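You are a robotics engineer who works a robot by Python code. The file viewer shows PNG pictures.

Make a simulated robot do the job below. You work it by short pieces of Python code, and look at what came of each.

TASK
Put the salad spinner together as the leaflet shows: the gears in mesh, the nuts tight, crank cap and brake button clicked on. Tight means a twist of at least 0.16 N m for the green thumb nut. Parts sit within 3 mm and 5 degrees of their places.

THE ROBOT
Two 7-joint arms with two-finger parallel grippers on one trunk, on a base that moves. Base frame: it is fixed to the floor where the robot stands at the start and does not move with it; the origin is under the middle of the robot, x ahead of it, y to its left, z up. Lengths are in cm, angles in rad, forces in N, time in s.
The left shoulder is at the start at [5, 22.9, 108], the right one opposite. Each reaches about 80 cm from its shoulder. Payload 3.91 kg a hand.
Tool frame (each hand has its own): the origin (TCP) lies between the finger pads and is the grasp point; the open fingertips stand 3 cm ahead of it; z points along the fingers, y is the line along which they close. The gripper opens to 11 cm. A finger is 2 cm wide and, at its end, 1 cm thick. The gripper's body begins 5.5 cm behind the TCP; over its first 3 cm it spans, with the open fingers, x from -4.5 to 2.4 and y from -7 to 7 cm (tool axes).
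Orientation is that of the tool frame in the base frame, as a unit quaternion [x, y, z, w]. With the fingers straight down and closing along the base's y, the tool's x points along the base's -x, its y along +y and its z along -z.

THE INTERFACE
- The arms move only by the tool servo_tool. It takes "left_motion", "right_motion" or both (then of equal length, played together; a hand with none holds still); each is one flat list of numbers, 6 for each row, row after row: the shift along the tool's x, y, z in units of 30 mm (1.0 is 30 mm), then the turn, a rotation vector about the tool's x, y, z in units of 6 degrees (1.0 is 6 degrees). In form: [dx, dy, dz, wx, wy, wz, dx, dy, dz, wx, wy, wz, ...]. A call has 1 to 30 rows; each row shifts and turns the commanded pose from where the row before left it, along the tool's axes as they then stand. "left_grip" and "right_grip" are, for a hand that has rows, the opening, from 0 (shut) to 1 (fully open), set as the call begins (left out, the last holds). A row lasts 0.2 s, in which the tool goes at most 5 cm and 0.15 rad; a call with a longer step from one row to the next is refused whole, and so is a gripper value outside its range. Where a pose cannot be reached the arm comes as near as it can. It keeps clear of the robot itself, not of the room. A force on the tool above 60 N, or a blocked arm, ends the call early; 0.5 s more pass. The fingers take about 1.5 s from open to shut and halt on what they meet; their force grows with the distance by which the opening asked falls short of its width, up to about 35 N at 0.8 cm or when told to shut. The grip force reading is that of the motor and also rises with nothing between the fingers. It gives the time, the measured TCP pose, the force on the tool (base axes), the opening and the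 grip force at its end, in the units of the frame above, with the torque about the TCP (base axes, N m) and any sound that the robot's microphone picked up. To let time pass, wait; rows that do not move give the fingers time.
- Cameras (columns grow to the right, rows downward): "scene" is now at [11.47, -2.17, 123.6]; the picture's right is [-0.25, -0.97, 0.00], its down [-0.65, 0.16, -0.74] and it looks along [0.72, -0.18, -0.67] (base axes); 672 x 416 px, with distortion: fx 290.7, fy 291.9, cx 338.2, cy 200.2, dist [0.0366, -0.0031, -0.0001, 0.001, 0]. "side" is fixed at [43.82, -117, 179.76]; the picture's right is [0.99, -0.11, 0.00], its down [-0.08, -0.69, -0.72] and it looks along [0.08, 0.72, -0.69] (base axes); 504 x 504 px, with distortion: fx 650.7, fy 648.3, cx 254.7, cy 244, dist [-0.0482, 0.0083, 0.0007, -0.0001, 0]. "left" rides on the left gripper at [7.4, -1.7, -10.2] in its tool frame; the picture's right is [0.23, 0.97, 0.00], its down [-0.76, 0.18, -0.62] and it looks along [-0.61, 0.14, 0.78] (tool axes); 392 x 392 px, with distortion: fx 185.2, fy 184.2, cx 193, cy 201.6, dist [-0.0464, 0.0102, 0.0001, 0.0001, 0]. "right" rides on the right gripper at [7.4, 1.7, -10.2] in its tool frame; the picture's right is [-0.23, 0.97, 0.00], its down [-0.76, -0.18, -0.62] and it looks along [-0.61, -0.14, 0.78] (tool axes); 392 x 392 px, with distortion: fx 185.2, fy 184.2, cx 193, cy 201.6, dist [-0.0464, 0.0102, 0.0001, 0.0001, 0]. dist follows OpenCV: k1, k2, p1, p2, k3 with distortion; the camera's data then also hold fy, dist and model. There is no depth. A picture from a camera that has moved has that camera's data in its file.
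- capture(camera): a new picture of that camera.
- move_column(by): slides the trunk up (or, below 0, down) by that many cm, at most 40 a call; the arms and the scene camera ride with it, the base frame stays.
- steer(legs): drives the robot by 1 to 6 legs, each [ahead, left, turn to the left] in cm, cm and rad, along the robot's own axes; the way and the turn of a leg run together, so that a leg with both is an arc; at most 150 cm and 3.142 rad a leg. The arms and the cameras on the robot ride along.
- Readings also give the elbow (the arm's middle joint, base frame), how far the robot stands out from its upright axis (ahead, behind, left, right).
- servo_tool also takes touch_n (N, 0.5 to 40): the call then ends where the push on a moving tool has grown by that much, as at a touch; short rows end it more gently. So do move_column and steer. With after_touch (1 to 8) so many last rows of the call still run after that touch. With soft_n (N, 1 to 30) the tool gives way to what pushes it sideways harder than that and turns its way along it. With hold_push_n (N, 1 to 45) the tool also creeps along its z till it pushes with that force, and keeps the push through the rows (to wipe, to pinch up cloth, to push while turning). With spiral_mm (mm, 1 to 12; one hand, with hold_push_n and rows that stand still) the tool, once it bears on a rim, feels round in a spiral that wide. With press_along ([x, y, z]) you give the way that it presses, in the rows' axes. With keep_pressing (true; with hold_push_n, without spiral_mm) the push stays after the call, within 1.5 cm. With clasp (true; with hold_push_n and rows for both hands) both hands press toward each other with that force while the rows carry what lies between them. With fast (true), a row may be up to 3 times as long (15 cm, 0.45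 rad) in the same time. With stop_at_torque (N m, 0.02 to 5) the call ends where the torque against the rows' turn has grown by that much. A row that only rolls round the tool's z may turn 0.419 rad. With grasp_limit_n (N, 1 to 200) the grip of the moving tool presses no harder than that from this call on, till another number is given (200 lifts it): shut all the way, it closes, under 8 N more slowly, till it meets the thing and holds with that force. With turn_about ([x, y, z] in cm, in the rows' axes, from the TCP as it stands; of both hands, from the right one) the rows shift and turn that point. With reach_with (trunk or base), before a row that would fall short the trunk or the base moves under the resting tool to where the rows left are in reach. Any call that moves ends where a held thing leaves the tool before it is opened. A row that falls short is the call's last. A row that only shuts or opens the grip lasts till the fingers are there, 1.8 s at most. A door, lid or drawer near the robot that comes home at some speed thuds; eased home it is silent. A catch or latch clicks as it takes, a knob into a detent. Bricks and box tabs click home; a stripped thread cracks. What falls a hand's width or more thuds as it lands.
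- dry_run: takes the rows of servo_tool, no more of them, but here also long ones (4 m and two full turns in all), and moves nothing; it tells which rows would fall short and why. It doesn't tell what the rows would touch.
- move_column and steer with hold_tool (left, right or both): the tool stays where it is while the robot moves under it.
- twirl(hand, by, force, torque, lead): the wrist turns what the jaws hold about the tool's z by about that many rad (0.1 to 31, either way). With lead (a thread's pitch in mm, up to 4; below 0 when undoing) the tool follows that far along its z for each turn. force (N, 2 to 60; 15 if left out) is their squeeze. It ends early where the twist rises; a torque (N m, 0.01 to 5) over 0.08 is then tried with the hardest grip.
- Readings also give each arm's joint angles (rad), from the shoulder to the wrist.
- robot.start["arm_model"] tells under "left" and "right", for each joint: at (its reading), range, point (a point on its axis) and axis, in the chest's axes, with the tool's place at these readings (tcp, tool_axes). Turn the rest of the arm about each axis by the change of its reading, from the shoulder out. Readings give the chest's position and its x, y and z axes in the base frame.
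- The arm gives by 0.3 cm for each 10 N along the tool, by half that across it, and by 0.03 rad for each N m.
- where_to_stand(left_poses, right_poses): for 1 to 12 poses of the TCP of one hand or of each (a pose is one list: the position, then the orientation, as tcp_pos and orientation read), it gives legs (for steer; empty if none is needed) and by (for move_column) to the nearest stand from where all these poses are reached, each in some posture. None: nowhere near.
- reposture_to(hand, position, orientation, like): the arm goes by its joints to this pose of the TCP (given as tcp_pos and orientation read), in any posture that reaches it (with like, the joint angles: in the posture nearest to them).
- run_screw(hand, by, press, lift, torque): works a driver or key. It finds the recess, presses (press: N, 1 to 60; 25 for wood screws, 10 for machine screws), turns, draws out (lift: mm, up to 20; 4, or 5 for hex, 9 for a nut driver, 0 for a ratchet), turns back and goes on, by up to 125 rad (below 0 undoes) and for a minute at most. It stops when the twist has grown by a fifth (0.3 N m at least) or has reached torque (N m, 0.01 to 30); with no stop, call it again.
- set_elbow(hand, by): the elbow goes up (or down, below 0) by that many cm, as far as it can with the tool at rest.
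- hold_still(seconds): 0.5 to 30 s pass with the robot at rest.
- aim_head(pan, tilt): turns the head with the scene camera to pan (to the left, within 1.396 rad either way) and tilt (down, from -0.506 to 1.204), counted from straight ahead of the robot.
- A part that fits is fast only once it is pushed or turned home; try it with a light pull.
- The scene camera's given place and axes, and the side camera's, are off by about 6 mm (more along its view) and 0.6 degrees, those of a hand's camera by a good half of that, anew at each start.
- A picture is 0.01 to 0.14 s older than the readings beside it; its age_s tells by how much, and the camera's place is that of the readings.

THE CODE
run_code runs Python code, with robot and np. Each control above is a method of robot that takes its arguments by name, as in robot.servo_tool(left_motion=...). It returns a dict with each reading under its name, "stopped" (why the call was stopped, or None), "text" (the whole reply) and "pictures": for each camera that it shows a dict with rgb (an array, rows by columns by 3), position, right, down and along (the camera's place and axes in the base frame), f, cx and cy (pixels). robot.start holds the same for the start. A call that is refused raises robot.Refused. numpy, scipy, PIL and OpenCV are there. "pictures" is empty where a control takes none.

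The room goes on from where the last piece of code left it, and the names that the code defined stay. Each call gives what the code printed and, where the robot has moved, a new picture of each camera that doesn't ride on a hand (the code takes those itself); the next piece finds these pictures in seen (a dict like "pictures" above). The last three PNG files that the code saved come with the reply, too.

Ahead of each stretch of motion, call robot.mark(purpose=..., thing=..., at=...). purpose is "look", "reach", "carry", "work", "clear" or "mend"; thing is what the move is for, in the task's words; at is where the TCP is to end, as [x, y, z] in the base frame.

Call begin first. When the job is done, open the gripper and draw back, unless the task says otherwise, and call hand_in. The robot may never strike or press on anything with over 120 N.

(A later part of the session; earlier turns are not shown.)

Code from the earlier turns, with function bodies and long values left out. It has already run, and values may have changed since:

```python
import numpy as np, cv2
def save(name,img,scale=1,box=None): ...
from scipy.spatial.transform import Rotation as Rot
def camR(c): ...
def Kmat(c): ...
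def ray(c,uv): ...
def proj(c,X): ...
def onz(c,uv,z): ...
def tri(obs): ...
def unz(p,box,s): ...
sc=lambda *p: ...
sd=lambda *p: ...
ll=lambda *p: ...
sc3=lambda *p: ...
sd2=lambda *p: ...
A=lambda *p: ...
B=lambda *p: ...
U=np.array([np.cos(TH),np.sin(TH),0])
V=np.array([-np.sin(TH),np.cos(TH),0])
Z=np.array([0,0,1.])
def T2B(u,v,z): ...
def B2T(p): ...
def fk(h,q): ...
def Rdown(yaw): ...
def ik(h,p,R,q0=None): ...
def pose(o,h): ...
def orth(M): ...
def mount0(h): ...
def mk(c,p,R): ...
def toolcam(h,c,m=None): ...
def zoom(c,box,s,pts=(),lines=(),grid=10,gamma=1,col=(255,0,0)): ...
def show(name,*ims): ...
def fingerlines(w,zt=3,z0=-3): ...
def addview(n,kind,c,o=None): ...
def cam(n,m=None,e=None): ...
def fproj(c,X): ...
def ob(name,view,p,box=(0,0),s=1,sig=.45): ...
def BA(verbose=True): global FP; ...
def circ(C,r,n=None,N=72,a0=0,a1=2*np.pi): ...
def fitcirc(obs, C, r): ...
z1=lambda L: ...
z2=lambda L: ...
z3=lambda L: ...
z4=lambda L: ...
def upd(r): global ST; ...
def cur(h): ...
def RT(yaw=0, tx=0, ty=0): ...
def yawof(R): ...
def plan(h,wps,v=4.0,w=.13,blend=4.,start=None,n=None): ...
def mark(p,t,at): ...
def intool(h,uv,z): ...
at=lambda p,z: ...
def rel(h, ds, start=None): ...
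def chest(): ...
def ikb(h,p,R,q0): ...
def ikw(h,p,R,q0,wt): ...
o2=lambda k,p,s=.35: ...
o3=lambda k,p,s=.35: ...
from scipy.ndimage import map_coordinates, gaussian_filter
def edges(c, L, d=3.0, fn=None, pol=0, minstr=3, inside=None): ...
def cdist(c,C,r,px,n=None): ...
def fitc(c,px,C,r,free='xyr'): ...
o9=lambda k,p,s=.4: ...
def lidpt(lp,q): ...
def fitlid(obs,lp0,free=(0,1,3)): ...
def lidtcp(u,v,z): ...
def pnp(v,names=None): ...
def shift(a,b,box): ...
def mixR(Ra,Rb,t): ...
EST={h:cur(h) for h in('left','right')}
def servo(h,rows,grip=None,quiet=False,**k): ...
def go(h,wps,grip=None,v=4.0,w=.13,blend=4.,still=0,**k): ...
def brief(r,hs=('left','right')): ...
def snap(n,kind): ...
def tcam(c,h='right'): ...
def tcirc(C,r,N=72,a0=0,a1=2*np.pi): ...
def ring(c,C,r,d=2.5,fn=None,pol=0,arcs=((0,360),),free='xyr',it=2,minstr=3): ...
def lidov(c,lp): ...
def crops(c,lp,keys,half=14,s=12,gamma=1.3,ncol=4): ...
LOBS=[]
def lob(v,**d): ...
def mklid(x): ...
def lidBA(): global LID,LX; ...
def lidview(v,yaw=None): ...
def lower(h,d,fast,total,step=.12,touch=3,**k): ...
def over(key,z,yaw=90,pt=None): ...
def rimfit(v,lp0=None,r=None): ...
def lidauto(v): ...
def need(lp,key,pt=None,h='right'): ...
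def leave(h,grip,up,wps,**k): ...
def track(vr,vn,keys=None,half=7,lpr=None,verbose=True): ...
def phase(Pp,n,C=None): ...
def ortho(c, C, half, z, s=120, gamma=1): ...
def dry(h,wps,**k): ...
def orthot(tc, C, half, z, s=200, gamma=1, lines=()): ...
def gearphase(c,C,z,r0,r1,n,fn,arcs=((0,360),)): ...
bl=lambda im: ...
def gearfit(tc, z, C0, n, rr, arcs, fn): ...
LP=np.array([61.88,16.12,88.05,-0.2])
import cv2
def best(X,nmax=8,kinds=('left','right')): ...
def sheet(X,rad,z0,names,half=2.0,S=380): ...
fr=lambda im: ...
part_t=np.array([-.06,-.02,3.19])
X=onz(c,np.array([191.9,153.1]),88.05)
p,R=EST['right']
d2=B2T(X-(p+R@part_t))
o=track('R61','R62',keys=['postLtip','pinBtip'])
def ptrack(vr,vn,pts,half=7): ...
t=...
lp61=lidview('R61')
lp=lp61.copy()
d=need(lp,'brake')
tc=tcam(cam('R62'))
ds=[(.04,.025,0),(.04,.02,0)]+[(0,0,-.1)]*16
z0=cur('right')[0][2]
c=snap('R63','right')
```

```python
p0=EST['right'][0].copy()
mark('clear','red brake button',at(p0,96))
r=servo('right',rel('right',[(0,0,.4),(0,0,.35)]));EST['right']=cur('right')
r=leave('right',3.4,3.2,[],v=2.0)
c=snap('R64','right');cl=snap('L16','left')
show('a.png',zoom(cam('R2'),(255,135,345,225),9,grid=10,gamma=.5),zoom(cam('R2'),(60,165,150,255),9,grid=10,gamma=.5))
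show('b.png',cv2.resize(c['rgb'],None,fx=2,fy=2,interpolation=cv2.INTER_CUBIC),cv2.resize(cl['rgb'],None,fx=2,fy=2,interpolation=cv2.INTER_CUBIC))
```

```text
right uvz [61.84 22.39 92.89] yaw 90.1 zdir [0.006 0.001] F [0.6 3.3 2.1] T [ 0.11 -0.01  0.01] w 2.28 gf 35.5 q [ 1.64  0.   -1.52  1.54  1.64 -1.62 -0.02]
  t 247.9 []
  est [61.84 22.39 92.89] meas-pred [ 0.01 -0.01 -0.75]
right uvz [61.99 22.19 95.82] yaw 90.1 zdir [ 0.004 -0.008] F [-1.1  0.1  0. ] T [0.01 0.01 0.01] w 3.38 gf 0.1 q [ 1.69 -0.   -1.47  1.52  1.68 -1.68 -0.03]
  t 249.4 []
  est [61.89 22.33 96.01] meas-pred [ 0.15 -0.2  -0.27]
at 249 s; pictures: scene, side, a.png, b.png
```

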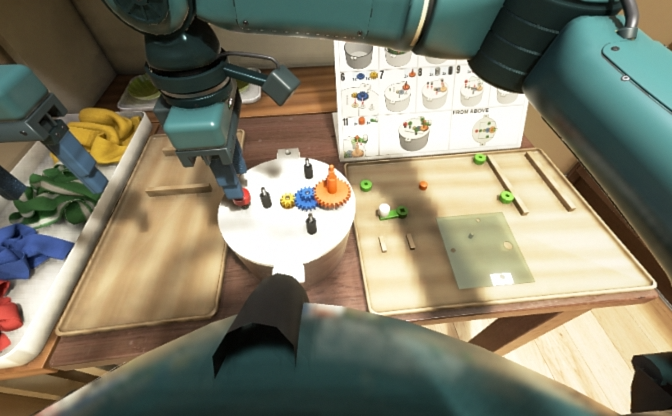

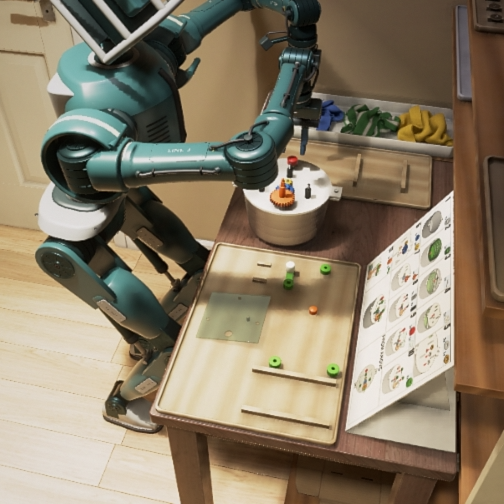

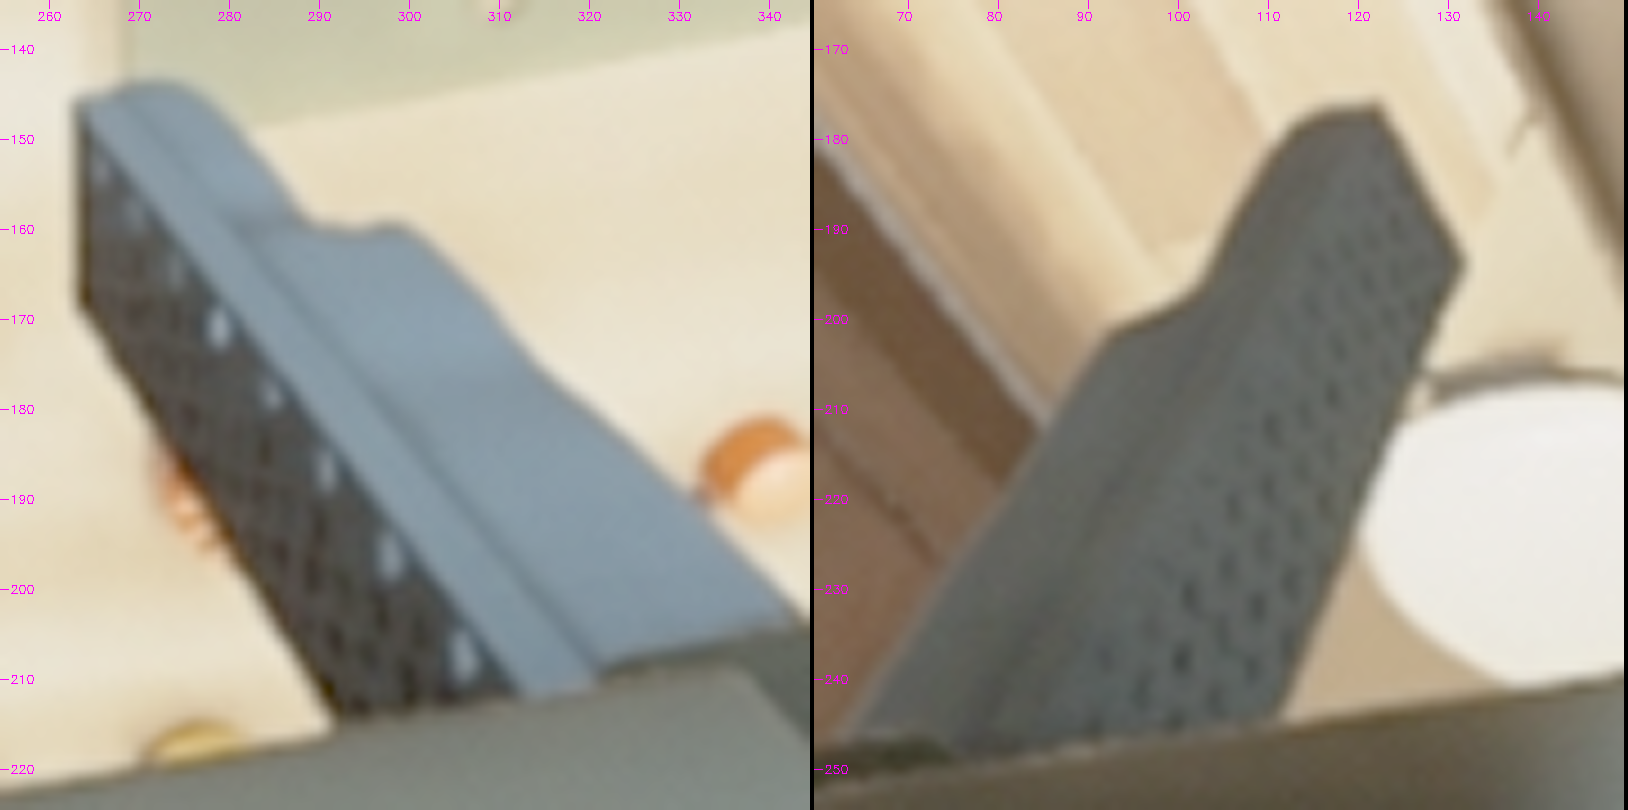

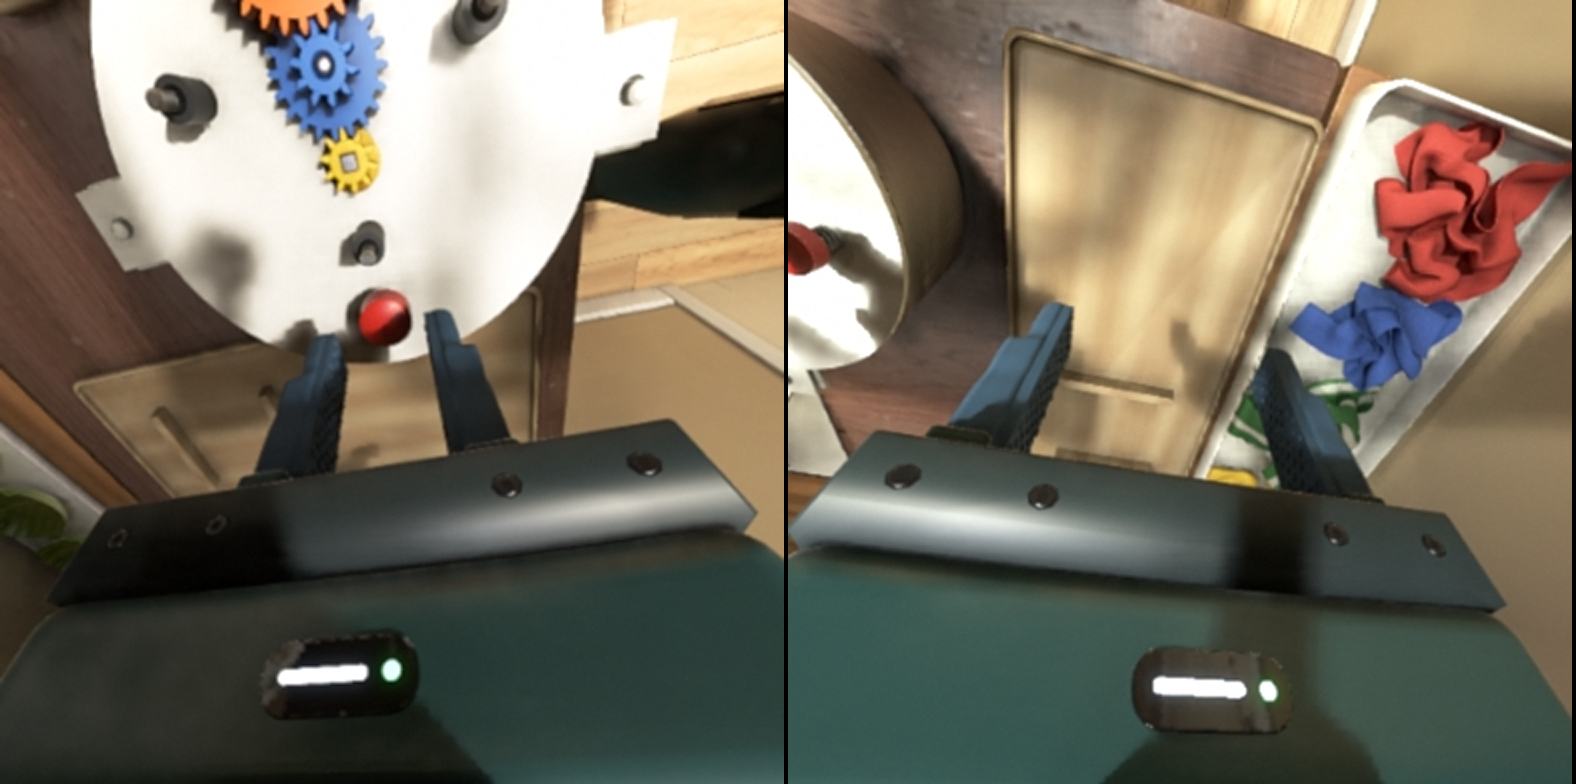

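```python
tl=tcam(cam('L16'),'left')
def sideview(tc,x,yr,zr,s=100,gamma=.6):
    ys=np.arange(yr[0],yr[1],1/s);zs=np.arange(zr[0],zr[1],1/s);Y,Zz=np.meshgrid(ys,zs)
    q=fproj(tc,np.stack([0*Y+x,Y,Zz],-1)).astype(np.float32);im=cv2.remap(tc['rgb'],q[...,0],q[...,1],cv2.INTER_CUBIC)
    im=np.ascontiguousarray((255*(im/255.)**gamma).astype(np.uint8))
    for y in np.arange(np.ceil(yr[0]),yr[1]): cv2.line(im,(int((y-yr[0])*s),0),(int((y-yr[0])*s),im.shape[0]),(255,0,255),1);cv2.putText(im,'%d'%y,(int((y-yr[0])*s)+2,12),0,.4,(255,0,0),1)
    for z in np.arange(np.ceil(zr[0]),zr[1]): cv2.line(im,(0,int((z-zr[0])*s)),(im.shape[1],int((z-zr[0])*s)),(255,0,255),1);cv2.putText(im,'%d'%z,(2,int((z-zr[0])*s)-2),0,.4,(255,0,0),1)
    return im
show('a.png',sideview(tl,1.0,(-6.5,-2.8),(-2.5,3.6)),sideview(tl,1.0,(2.8,6.5),(-2.5,3.6)))
def rotU(a): return Rot.from_rotvec(np.radians(a)*U).as_matrix()
def rotV(a): return Rot.from_rotvec(np.radians(a)*V).as_matrix()
def rotZ(a): return Rot.from_rotvec(np.radians(a)*Z).as_matrix()
RL=rotU(-6)@RT(0);RR=rotU(2)@RT(90);print(B2T(RL[:,2]),B2T(RR[:,2]))
EST['left']=cur('left')
pL=T2B(59.35,-7.1,82.6);pR=T2B(58.05,-23.1,82.6)
def plan2(wl,wr,v=4.,w=.13,blend=4.,n=None):
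    if n is None: n=max(len(plan('left',wl,v,w,blend,start=EST['left'])),len(plan('right',wr,v,w,blend,start=EST['right'])))
    return plan('left',wl,v,w,blend,start=EST['left'],n=n),plan('right',wr,v,w,blend,start=EST['right'],n=n)
fl=lambda a:[float(x) for x in np.ravel(a)]
wl=[(T2B(60,33,100),RT(0)),(T2B(59.35,-3,100),RL),(at(pL,88),RL),(pL,RL)]
wr=[(T2B(60.5,16,100),RT(90)),(T2B(58.05,-20,100),RR),(at(pR,88),RR),(pR,RR)]
a,b=plan2(wl,wr,blend=5);print(len(a))
print(robot.dry_run(left_motion=fl(a),right_motion=fl(b))['text'])
def roll(h,rows):
    p,R=EST[h];out=[]
    for w in rows: p=p+R@w[:3]*3;R=R@Rot.from_rotvec(np.radians(6)*w[3:]).as_matrix();out.append(B2T(p))
    return np.array(out)
print(np.c_[roll('left',a),roll('right',b)].round(1))
```

```text
[ 0.    -0.105 -0.995] [-0.     0.035 -0.999]
17
every row is in reach
[[ 60.2  39.1  99.1  61.5  20.8  97. ]
 [ 60.1  35.3  99.6  60.9  17.5  98.9]
 [ 60.   31.4  99.9  60.4  13.9  99.8]
 [ 59.9  27.6 100.   60.1  10.1 100. ]
 [ 59.8  23.7 100.   59.8   6.4 100. ]
 [ 59.8  19.9 100.   59.6   2.6 100. ]
 [ 59.7  16.  100.   59.3  -1.2 100. ]
 [ 59.6  12.2 100.   59.1  -5.  100. ]
 [ 59.6   8.3 100.   58.8  -8.8 100. ]
 [ 59.5   4.5 100.   58.6 -12.5 100. ]
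 [ 59.4   0.6  99.9  58.3 -16.3  99.9]
 [ 59.4  -2.8  98.3  58.1 -19.6  98.3]
 [ 59.3  -4.7  95.   58.  -21.3  94.9]
 [ 59.4  -5.9  91.3  58.  -22.2  91.2]
 [ 59.4  -6.9  87.6  58.  -22.9  87.5]
 [ 59.4  -7.1  84.1  58.  -23.1  84.1]
 [ 59.4  -7.1  82.6  58.  -23.1  82.6]]
at 249 s; pictures: scene, side, a.png
```

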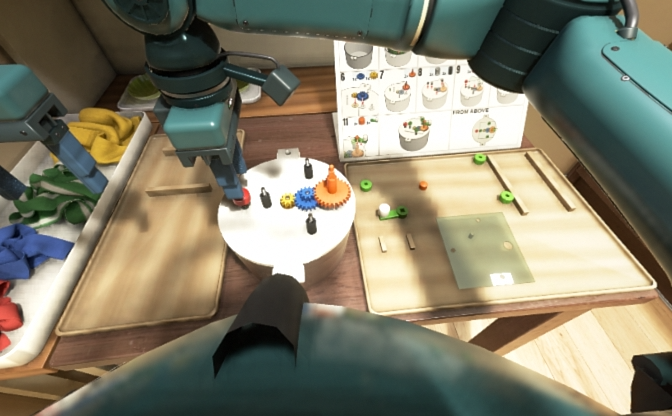

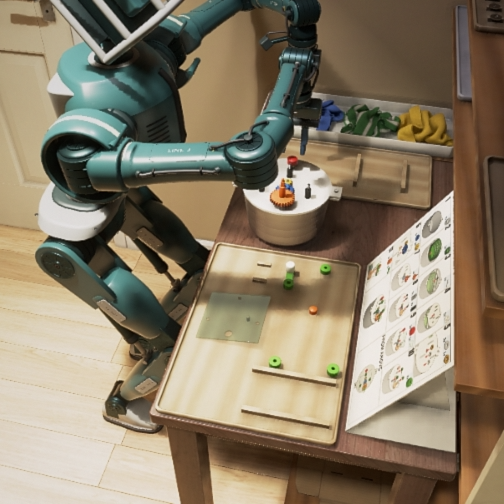

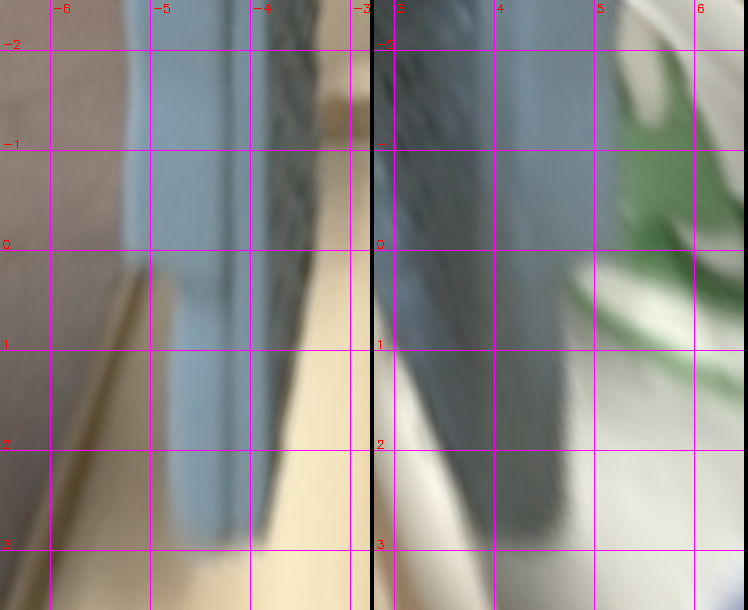

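```python
def servo2(a,b,gl=None,gr=None,**k):
    kw=dict(left_motion=fl(a),right_motion=fl(b))
    if gl is not None: kw['left_grip']=float(np.clip(gl/11,0,1))
    if gr is not None: kw['right_grip']=float(np.clip(gr/11,0,1))
    r=upd(robot.servo_tool(**kw,**k))
    for h,rows in(('left',a),('right',b)):
        p,R=EST[h];rows=np.array(rows,float).reshape(-1,6)
        for w in rows: p=p+R@w[:3]*3;R=R@Rot.from_rotvec(np.radians(6)*w[3:]).as_matrix()
        pm,Rm=cur(h)
        if r['stopped'] or any(x in k for x in('hold_push_n','soft_n','turn_about')) or np.linalg.norm(pm-p)>.5: EST[h]=(pm,Rm)
        elif np.abs(rows).max()>0: EST[h]=(p+.3*(pm-p),mixR(R,Rm,.3))
        print(h,'est',B2T(EST[h][0]).round(2),'meas-pred',B2T(pm-p).round(2))
    brief(r);return r
RL=rotU(-4)@RT(0)
pL=T2B(59.35,-7.25,82.6);pR=T2B(58.05,-23.2,82.6)
wl=[(T2B(60,33,100),RT(0)),(T2B(59.35,-3,100),RL),(at(pL,88),RL),(pL,RL)]
wr=[(T2B(60.8,17,100),RT(90)),(T2B(58.05,-20,100),RR),(at(pR,88),RR),(pR,RR)]
a,b=plan2(wl,wr,blend=5)
mark('reach','clear cover plate',pR)
r=servo2(a,b,gl=0,gr=7.65)
c=snap('R65','right');cl=snap('L17','left')
CV={'c1':(50.43,-21.51,76.73),'c2':(63.03,-21.55,78.51),'c3':(63.08,-9.13,78.56),'c4':(50.46,-9.06,76.76)}
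HV={'N':(51.61,-16.63,76.99),'F':(61.9,-16.67,78.31),'L':(56.79,-10.36,77.64),'B':(56.73,-19.91,77.59)}
def ov(cc):
    Q=np.array([T2B(*CV[k]) for k in('c1','c2','c3','c4','c1')]);ln=[fproj(cc,np.linspace(Q[i],Q[i+1],20)) for i in range(4)]
    return zoom(cc,(0,0,392,260),4,grid=20,lines=ln,pts=[fproj(cc,T2B(*x)) for x in HV.values()])
show('a.png',ov(c));show('b.png',ov(cl))
```

```text
left est [59.37 -7.26 82.57] meas-pred [ 0.07 -0.05 -0.09]
right est [ 58.01 -23.23  82.62] meas-pred [-0.13 -0.09  0.05]
left uvz [59.42 -7.3  82.51] yaw 0.0 zdir [ 0.001 -0.071] F [-0.6 -0.5  0.3] T [ 0.   -0.01  0.  ] w 0.0 gf 27.2 q [ 1.57 -0.37 -1.78  1.18 -1.48  1.3  -1.61]
right uvz [ 57.92 -23.29  82.65] yaw 89.8 zdir [-0.004  0.032] F [-0.3  0.1 -0.5] T [ 0.02 -0.02 -0.02] w 7.66 gf 0.1 q [ 1.26  1.48 -1.45  2.11  1.48 -1.41 -0.92]
  t 253.2 []
at 253 s; pictures: scene, side, a.png, b.png
```

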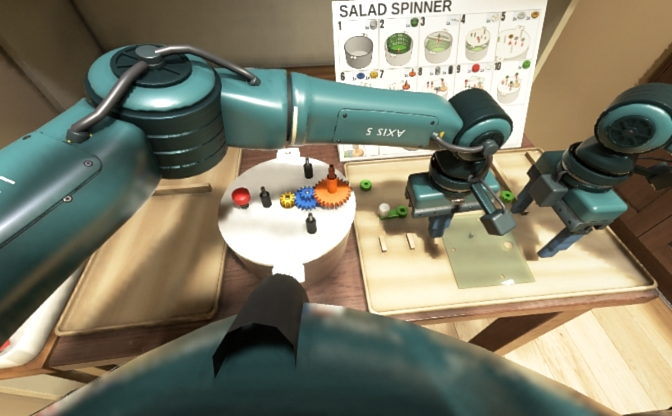

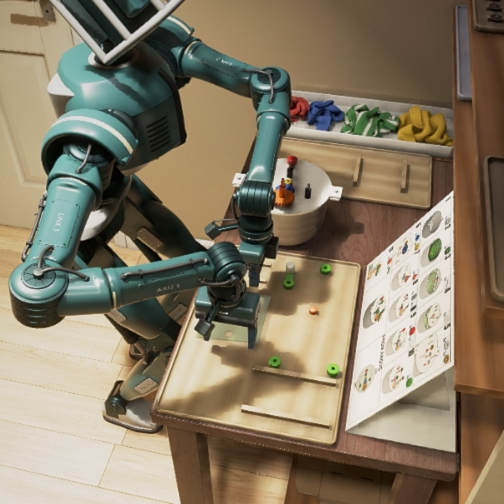

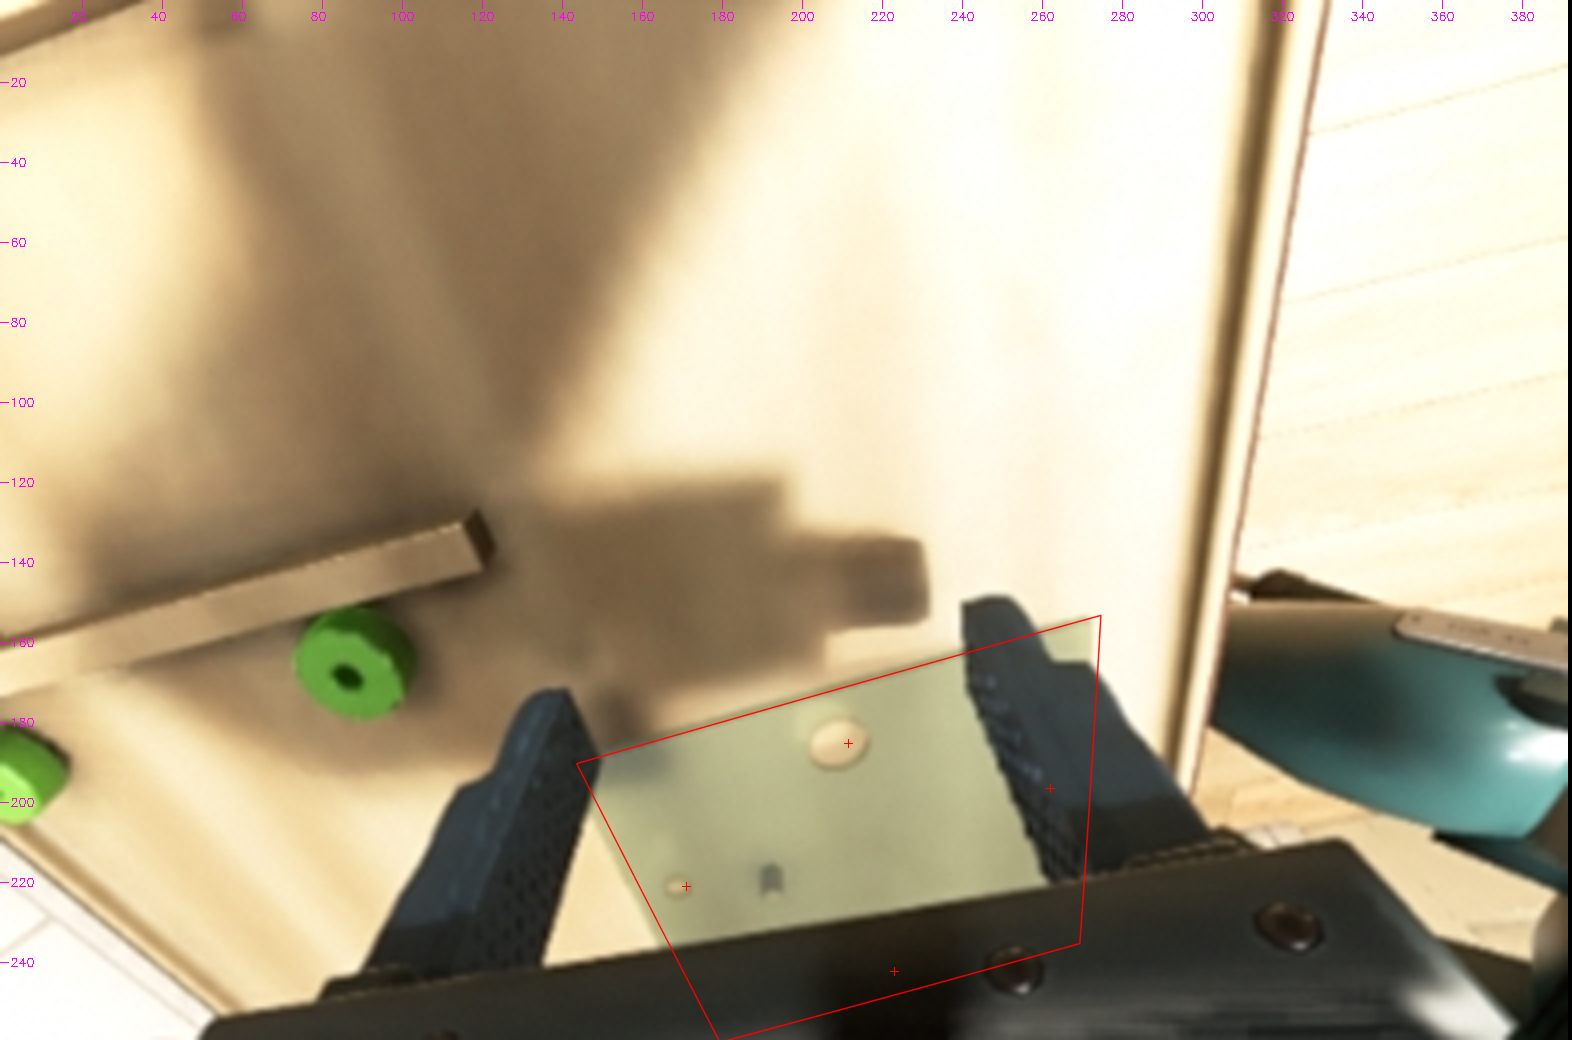

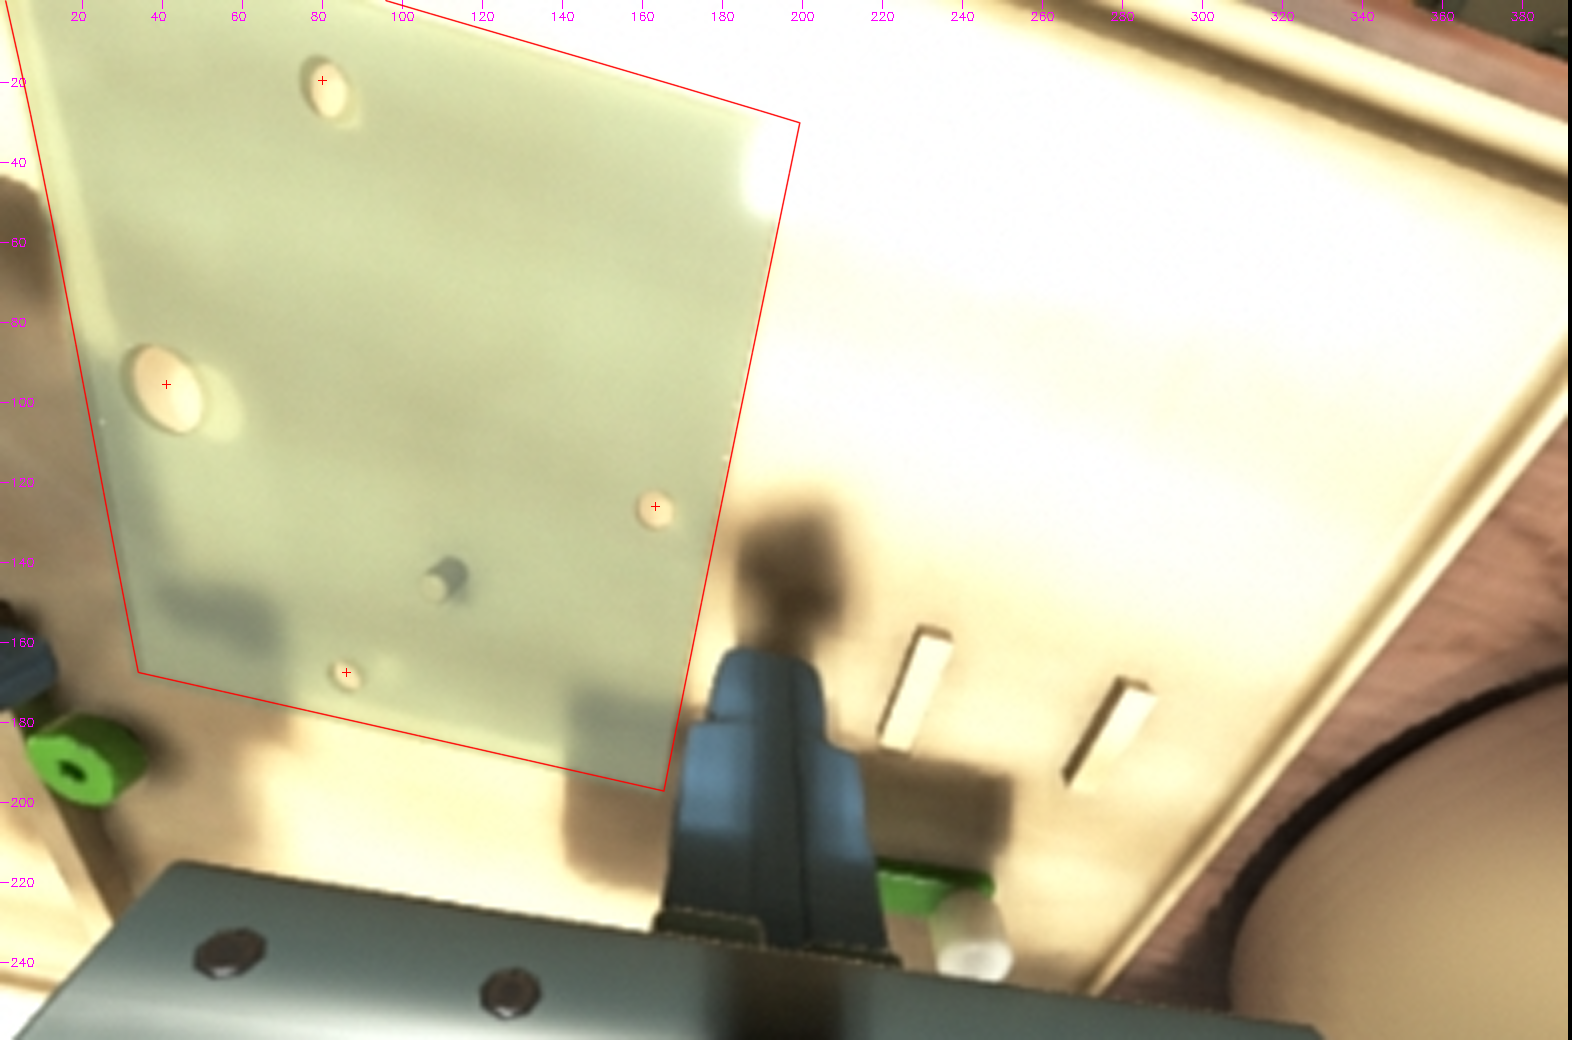

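```python
def zz(cc,m,hw,S=384,**k):
    return cv2.resize(zoom(cc,(int(m[0])-hw,int(m[1])-hw,int(m[0])+hw,int(m[1])+hw),S/(2*hw),grid=5,**k),(S,S))
ims=[zz(cl,(81,22),16,gamma=2),zz(cl,(41,96),16,gamma=2),zz(cl,(163,127),8,gamma=2),zz(cl,(86,168),8,gamma=2),zz(c,(209,186),12,gamma=2),zz(c,(169,221),8,gamma=2),zz(cl,(111,145),12,gamma=2),zz(c,(192,219),12,gamma=2)]
show('a.png',np.vstack([np.hstack(ims[:4]),np.hstack(ims[4:])]))
```

```text
at 253 s; pictures: a.png
```

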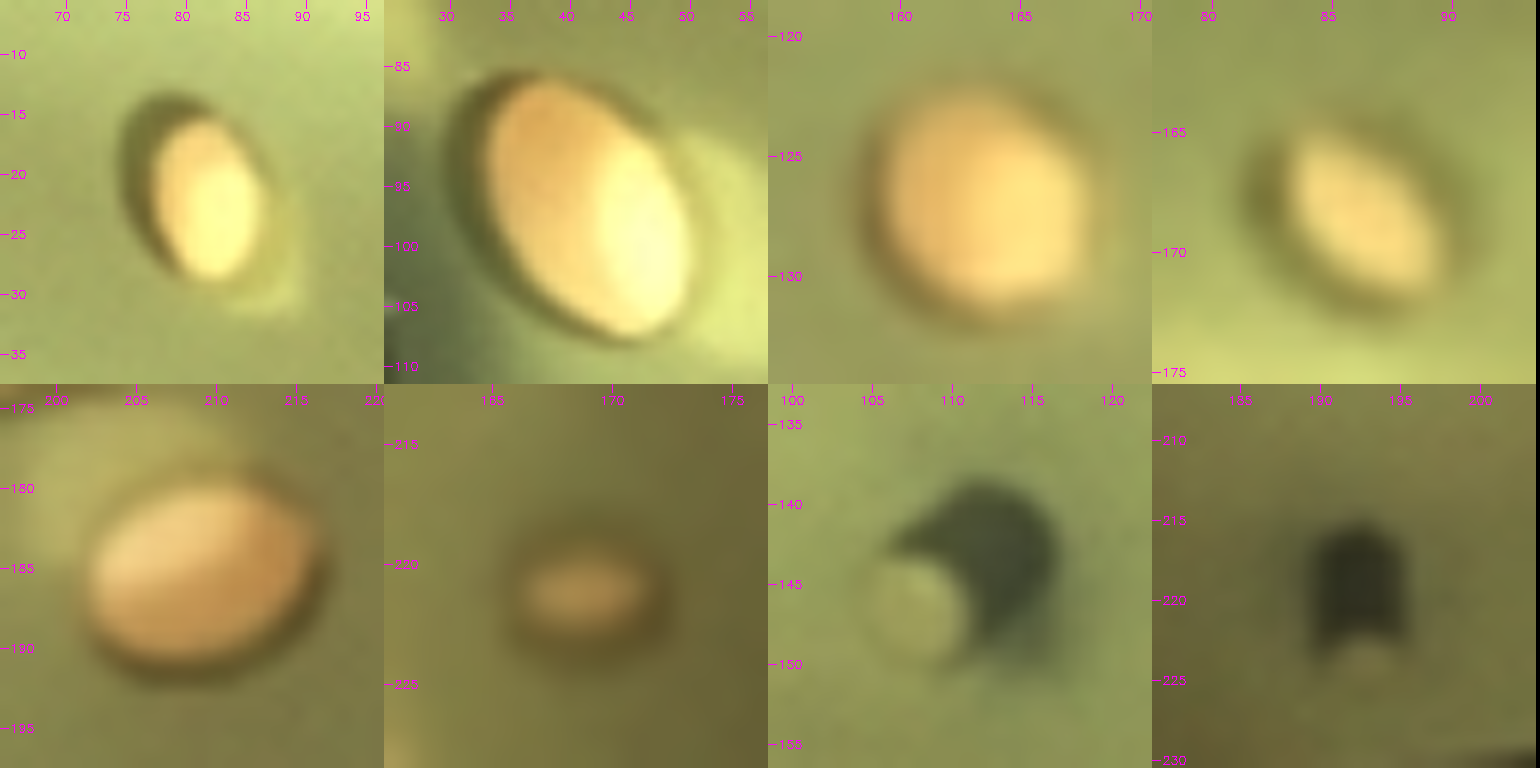

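```python
from scipy.optimize import least_squares
HP={'L':np.array([0,3.027,0]),'N':np.array([-5.187,-3.267,0]),'F':np.array([5.187,-3.267,0]),'B':np.array([0,-6.559,0])}
TB=np.array([U,V,Z]).T
def plt_(x,q): # plate point (mid plane) -> base; x = u,v,z, rotvec (deg) about u,v,z
    return (TB@(x[:3,None]+Rot.from_rotvec(np.radians(x[3:6])).as_matrix()@np.atleast_2d(q).T)).T.reshape(np.shape(q))
def fitplate(obs,x0,free=range(6),prior=None):
    free=list(free)
    def f(y):
        x=x0.copy();x[free]=y;e=[fproj(cc,plt_(x,HP[k]))-np.array(uv) for cc,k,uv in obs]
        if prior is not None: e.append((x-x0)*prior)
        return np.concatenate(e)
    s=least_squares(f,x0[free]);x=x0.copy();x[free]=s.x;print('plate',x.round(2),'res',s.fun.round(1));return x
oL=[(cl,'N',(81.6,22.1)),(cl,'B',(41.5,96.6)),(cl,'L',(163.5,126.6)),(cl,'F',(86.2,168.2))]
oR=[(c,'B',(209.0,185.4)),(c,'F',(168.8,221.1))]
x0=np.array([56.8,-13.39,77.62,0,-8,0.])
xL=fitplate(oL,x0);xL=fitplate(oL,x0,prior=np.array([0,0,2,2,1,0]))
xR=fitplate(oR,xL,free=(0,1,2),prior=np.array([0,0,2,0,0,0]))
def edgefit(cc,x,side,rng,guess):
    s=np.linspace(*rng,25);mk_=lambda g:np.c_[0*s+g,s,0*s] if side=='u' else np.c_[s,0*s+g,0*s]
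    px=edges(cc,fproj(cc,plt_(x,mk_(guess))),3,fn=lambda im:im[...,1]-im[...,0],inside=fproj(cc,plt_(x,np.array([0,-2,0.]))),minstr=1)
    n=plt_(x,np.array([0,0,1.]))-plt_(x,np.zeros(3));o=plt_(x,np.zeros(3));d=ray(cc,px);P=cc['position']+d*(((o-cc['position'])@n)/(d@n))[:,None]
    q=(Rot.from_rotvec(np.radians(x[3:6])).as_matrix().T@(TB.T@(P-o).T)).T;i=0 if side=='u' else 1
    print(side,guess,np.median(q[:,i]).round(2),np.polyfit(q[:,1-i],q[:,i],1).round(3),len(px))
edgefit(cl,xL,'v',(-4,4),4.3);edgefit(cl,xL,'v',(-3,5),-8.15);edgefit(cl,xL,'u',(-7,3),6.3);edgefit(cl,xL,'u',(-1,3),-6.3)
edgefit(c,xR,'v',(-2,5),-8.15);edgefit(c,xR,'u',(-5,-2),6.3)
print('peg top',B2T(tri([(cl,(107.7,146.5)),(cam('R37'),(294.2,56.6))])[0]))
for cc,uv in((cl,(112.3,143.0)),(c,(192.3,217.6))): print('peg bottom',B2T(onz(cc,np.array(uv),76.58)))
for cc,uv in((cl,(107.7,146.5)),(c,(192.7,224.5))): print('peg top',B2T(onz(cc,np.array(uv),77.9)))
```

```text
plate [ 56.85 -13.4   77.54   0.03  -8.25  -0.25] res [ 0.1 -0.1 -0.1  0.1 -0.2  0.   0.1  0. ]
plate [ 56.85 -13.39  77.54   0.    -8.09  -0.3 ] res [ 0.1 -0.1 -0.1  0.1 -0.1  0.1  0.1 -0.   0.  -0.  -0.2  0.  -0.1 -0. ]
plate [ 57.04 -13.37  77.54   0.    -8.09  -0.3 ] res [-0.1 -0.1  0.1  0.1  0.   0.  -0.   0.   0.   0. ]
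v 4.3 4.21 [-0.     4.237] 25
v -8.15 -8.31 [-0.001 -8.311] 25
u 6.3 6.49 [-0.007  6.464] 25
u -6.3 -6.34 [-0.015 -6.328] 25
v -8.15 -8.23 [-0.012 -8.21 ] 25
u 6.3 6.37 [0.02  6.436] 25
peg top [ 59.632 -14.942  77.606]
peg bottom [ 59.761 -14.919  76.58 ]
peg bottom [ 59.874 -14.89   76.58 ]
peg top [ 59.534 -14.772  77.9  ]
peg top [ 59.8   -15.085  77.9  ]
at 253 s; pictures: none, as the robot has not moved
```

```python
pL=T2B(59.43,-7.69,79.8);pR=T2B(58.42,-23.0,79.69)
a,b=plan2([(at(pL,81.6),RL),(pL,RL)],[(at(pR,81.6),RR),(pR,RR)],v=.55,blend=.6);print(len(a))
mark('reach','clear cover plate',pR)
r=servo2(a,b,touch_n=3.5)
c=snap('R66','right');cl=snap('L18','left')
def ov2(cc,x,box=(0,0,392,260),s=4):
    Q=np.array([(-6.38,-8.25,0),(6.38,-8.25,0),(6.38,4.22,0),(-6.38,4.22,0),(-6.38,-8.25,0)]);ln=[fproj(cc,plt_(x,np.linspace(Q[i],Q[i+1],20))) for i in range(4)]
    return zoom(cc,box,s,grid=20,lines=ln,pts=[fproj(cc,plt_(x,q)) for q in HP.values()])
show('a.png',ov2(c,xR,(100,130,320,260),7));show('b.png',ov2(cl,xL,(0,0,260,240),5))
```

```text
7
left est [59.46 -7.7  79.81] meas-pred [ 0.09 -0.03  0.02]
right est [ 58.41 -23.01  79.66] meas-pred [-0.04 -0.03 -0.09]
left uvz [59.52 -7.72 79.82] yaw 0.0 zdir [ 0.003 -0.07 ] F [-0.3 -0.6  1.5] T [-0.02 -0.04 -0.02] w 0.0 gf 27.5 q [ 1.52 -0.39 -1.83  1.13 -1.51  1.27 -1.62]
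right uvz [ 58.38 -23.03  79.6 ] yaw 89.8 zdir [-0.004  0.032] F [ 0.4 -0.2  0.1] T [ 0.    0.02 -0.01] w 7.66 gf 0.0 q [ 1.2   1.44 -1.48  2.08  1.42 -1.34 -0.92]
  t 255.1 []
at 255 s; pictures: scene, side, a.png, b.png
```

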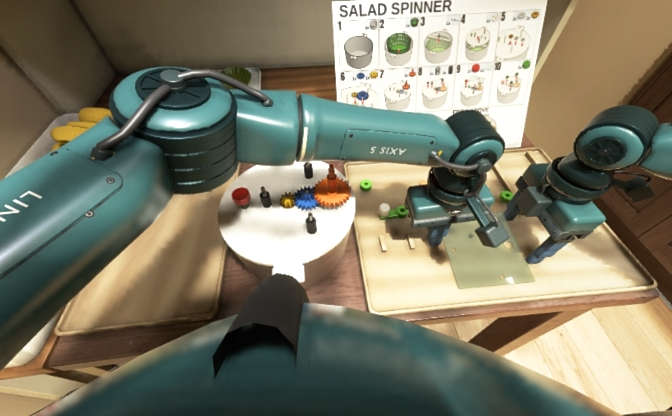

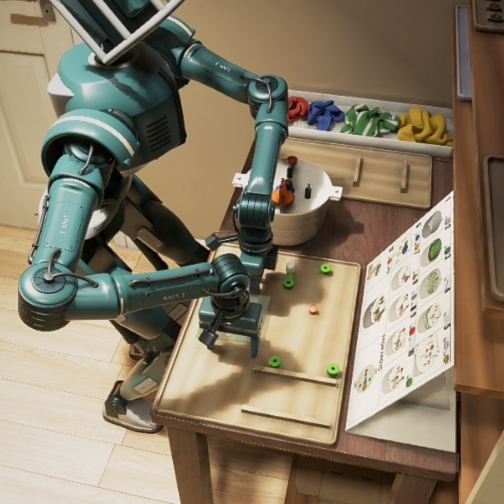

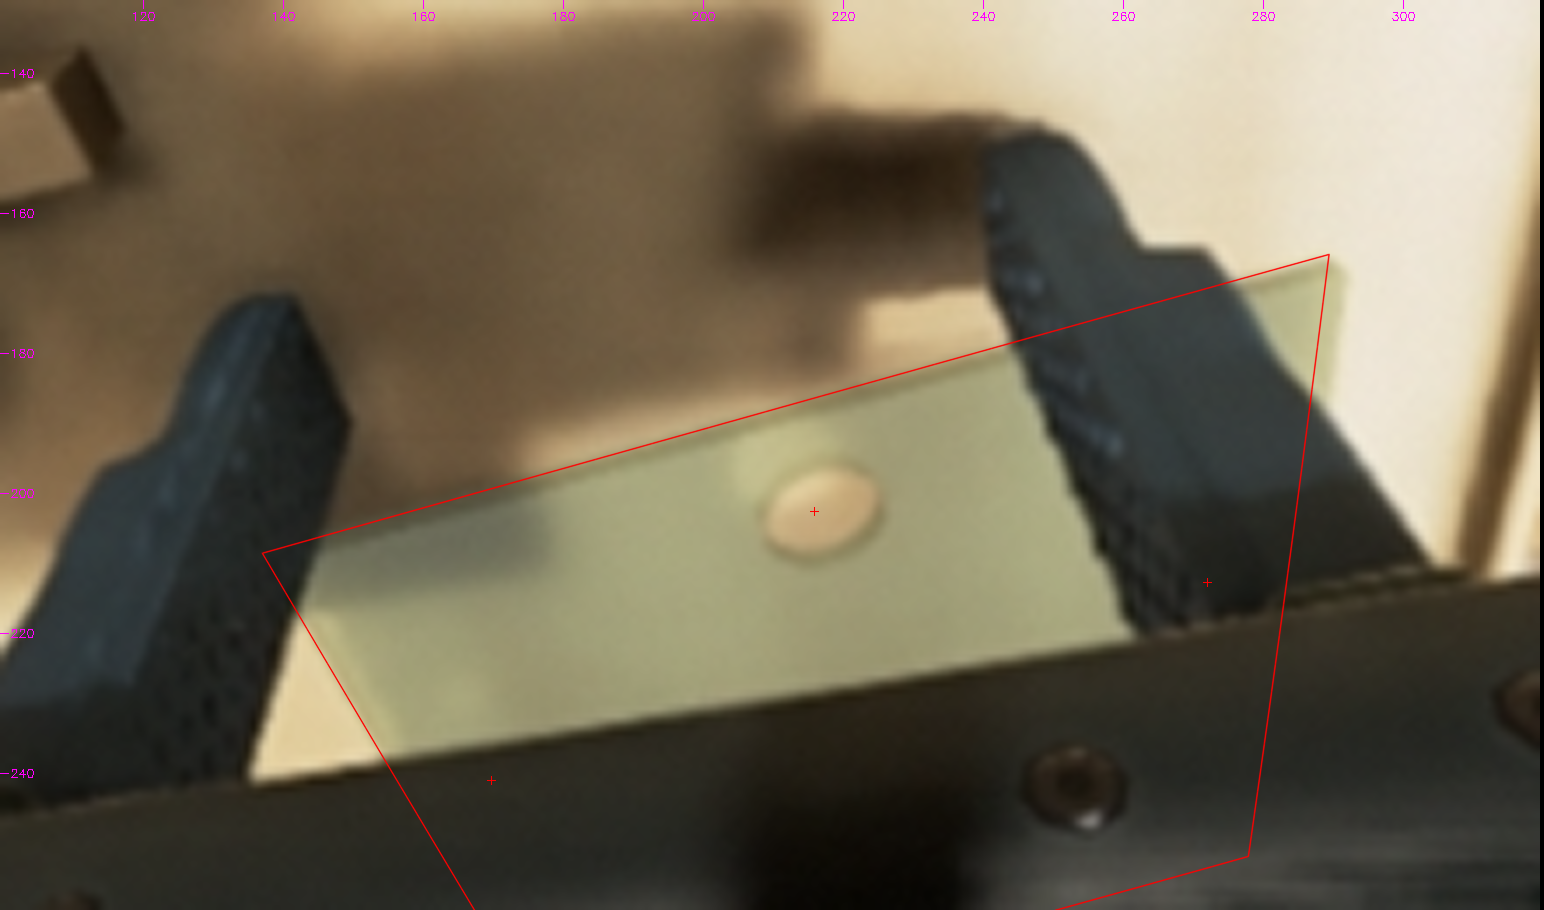

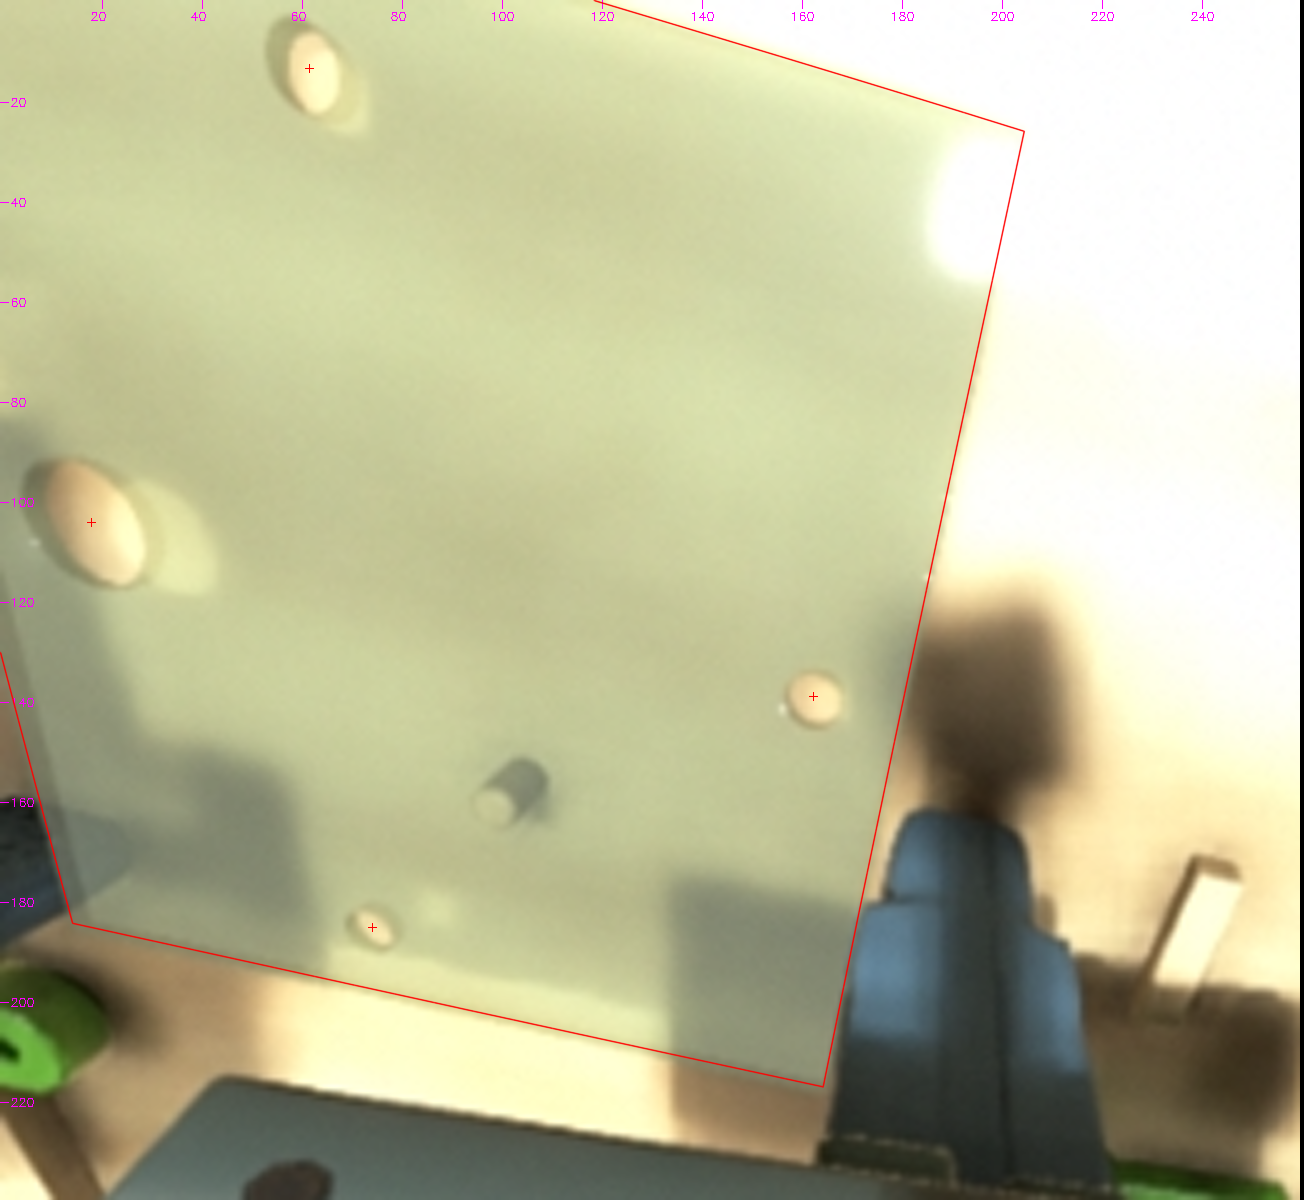

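```python
mark('reach','clear cover plate',EST['right'][0]+T2B(-.08,.5,0))
a=np.vstack([rel('left',[(0,-.12,0)]*5),np.zeros((2,6))]);b=np.vstack([rel('right',[(-.04,.12,0)]*2+[(0,.12,0)]*3),np.zeros((2,6))])
r=servo2(a,b)
c=snap('R67','right');cl=snap('L19','left')
show('a.png',ov2(c,xR,(100,130,320,260),7));show('b.png',ov2(cl,xL,(0,0,260,240),4))
```

```text
left est [59.41 -8.25 79.84] meas-pred [-0.15  0.16  0.12]
right est [ 58.26 -22.48  79.69] meas-pred [-0.21 -0.22  0.1 ]
left uvz [59.3  -8.14 79.93] yaw 0.0 zdir [ 0.003 -0.066] F [0.1 4.9 1.7] T [ 0.08  0.02 -0.01] w 0.0 gf 27.2 q [ 1.48 -0.41 -1.8   1.1  -1.55  1.29 -1.63]
right uvz [ 58.12 -22.63  79.76] yaw 89.7 zdir [-0.003  0.027] F [ 0.1 -4.9  0.4] T [-0.1   0.03 -0.01] w 7.66 gf 0.1 q [ 1.24  1.43 -1.54  2.08  1.4  -1.32 -0.89]
  t 256.7 []
at 257 s; pictures: scene, side, a.png, b.png
```

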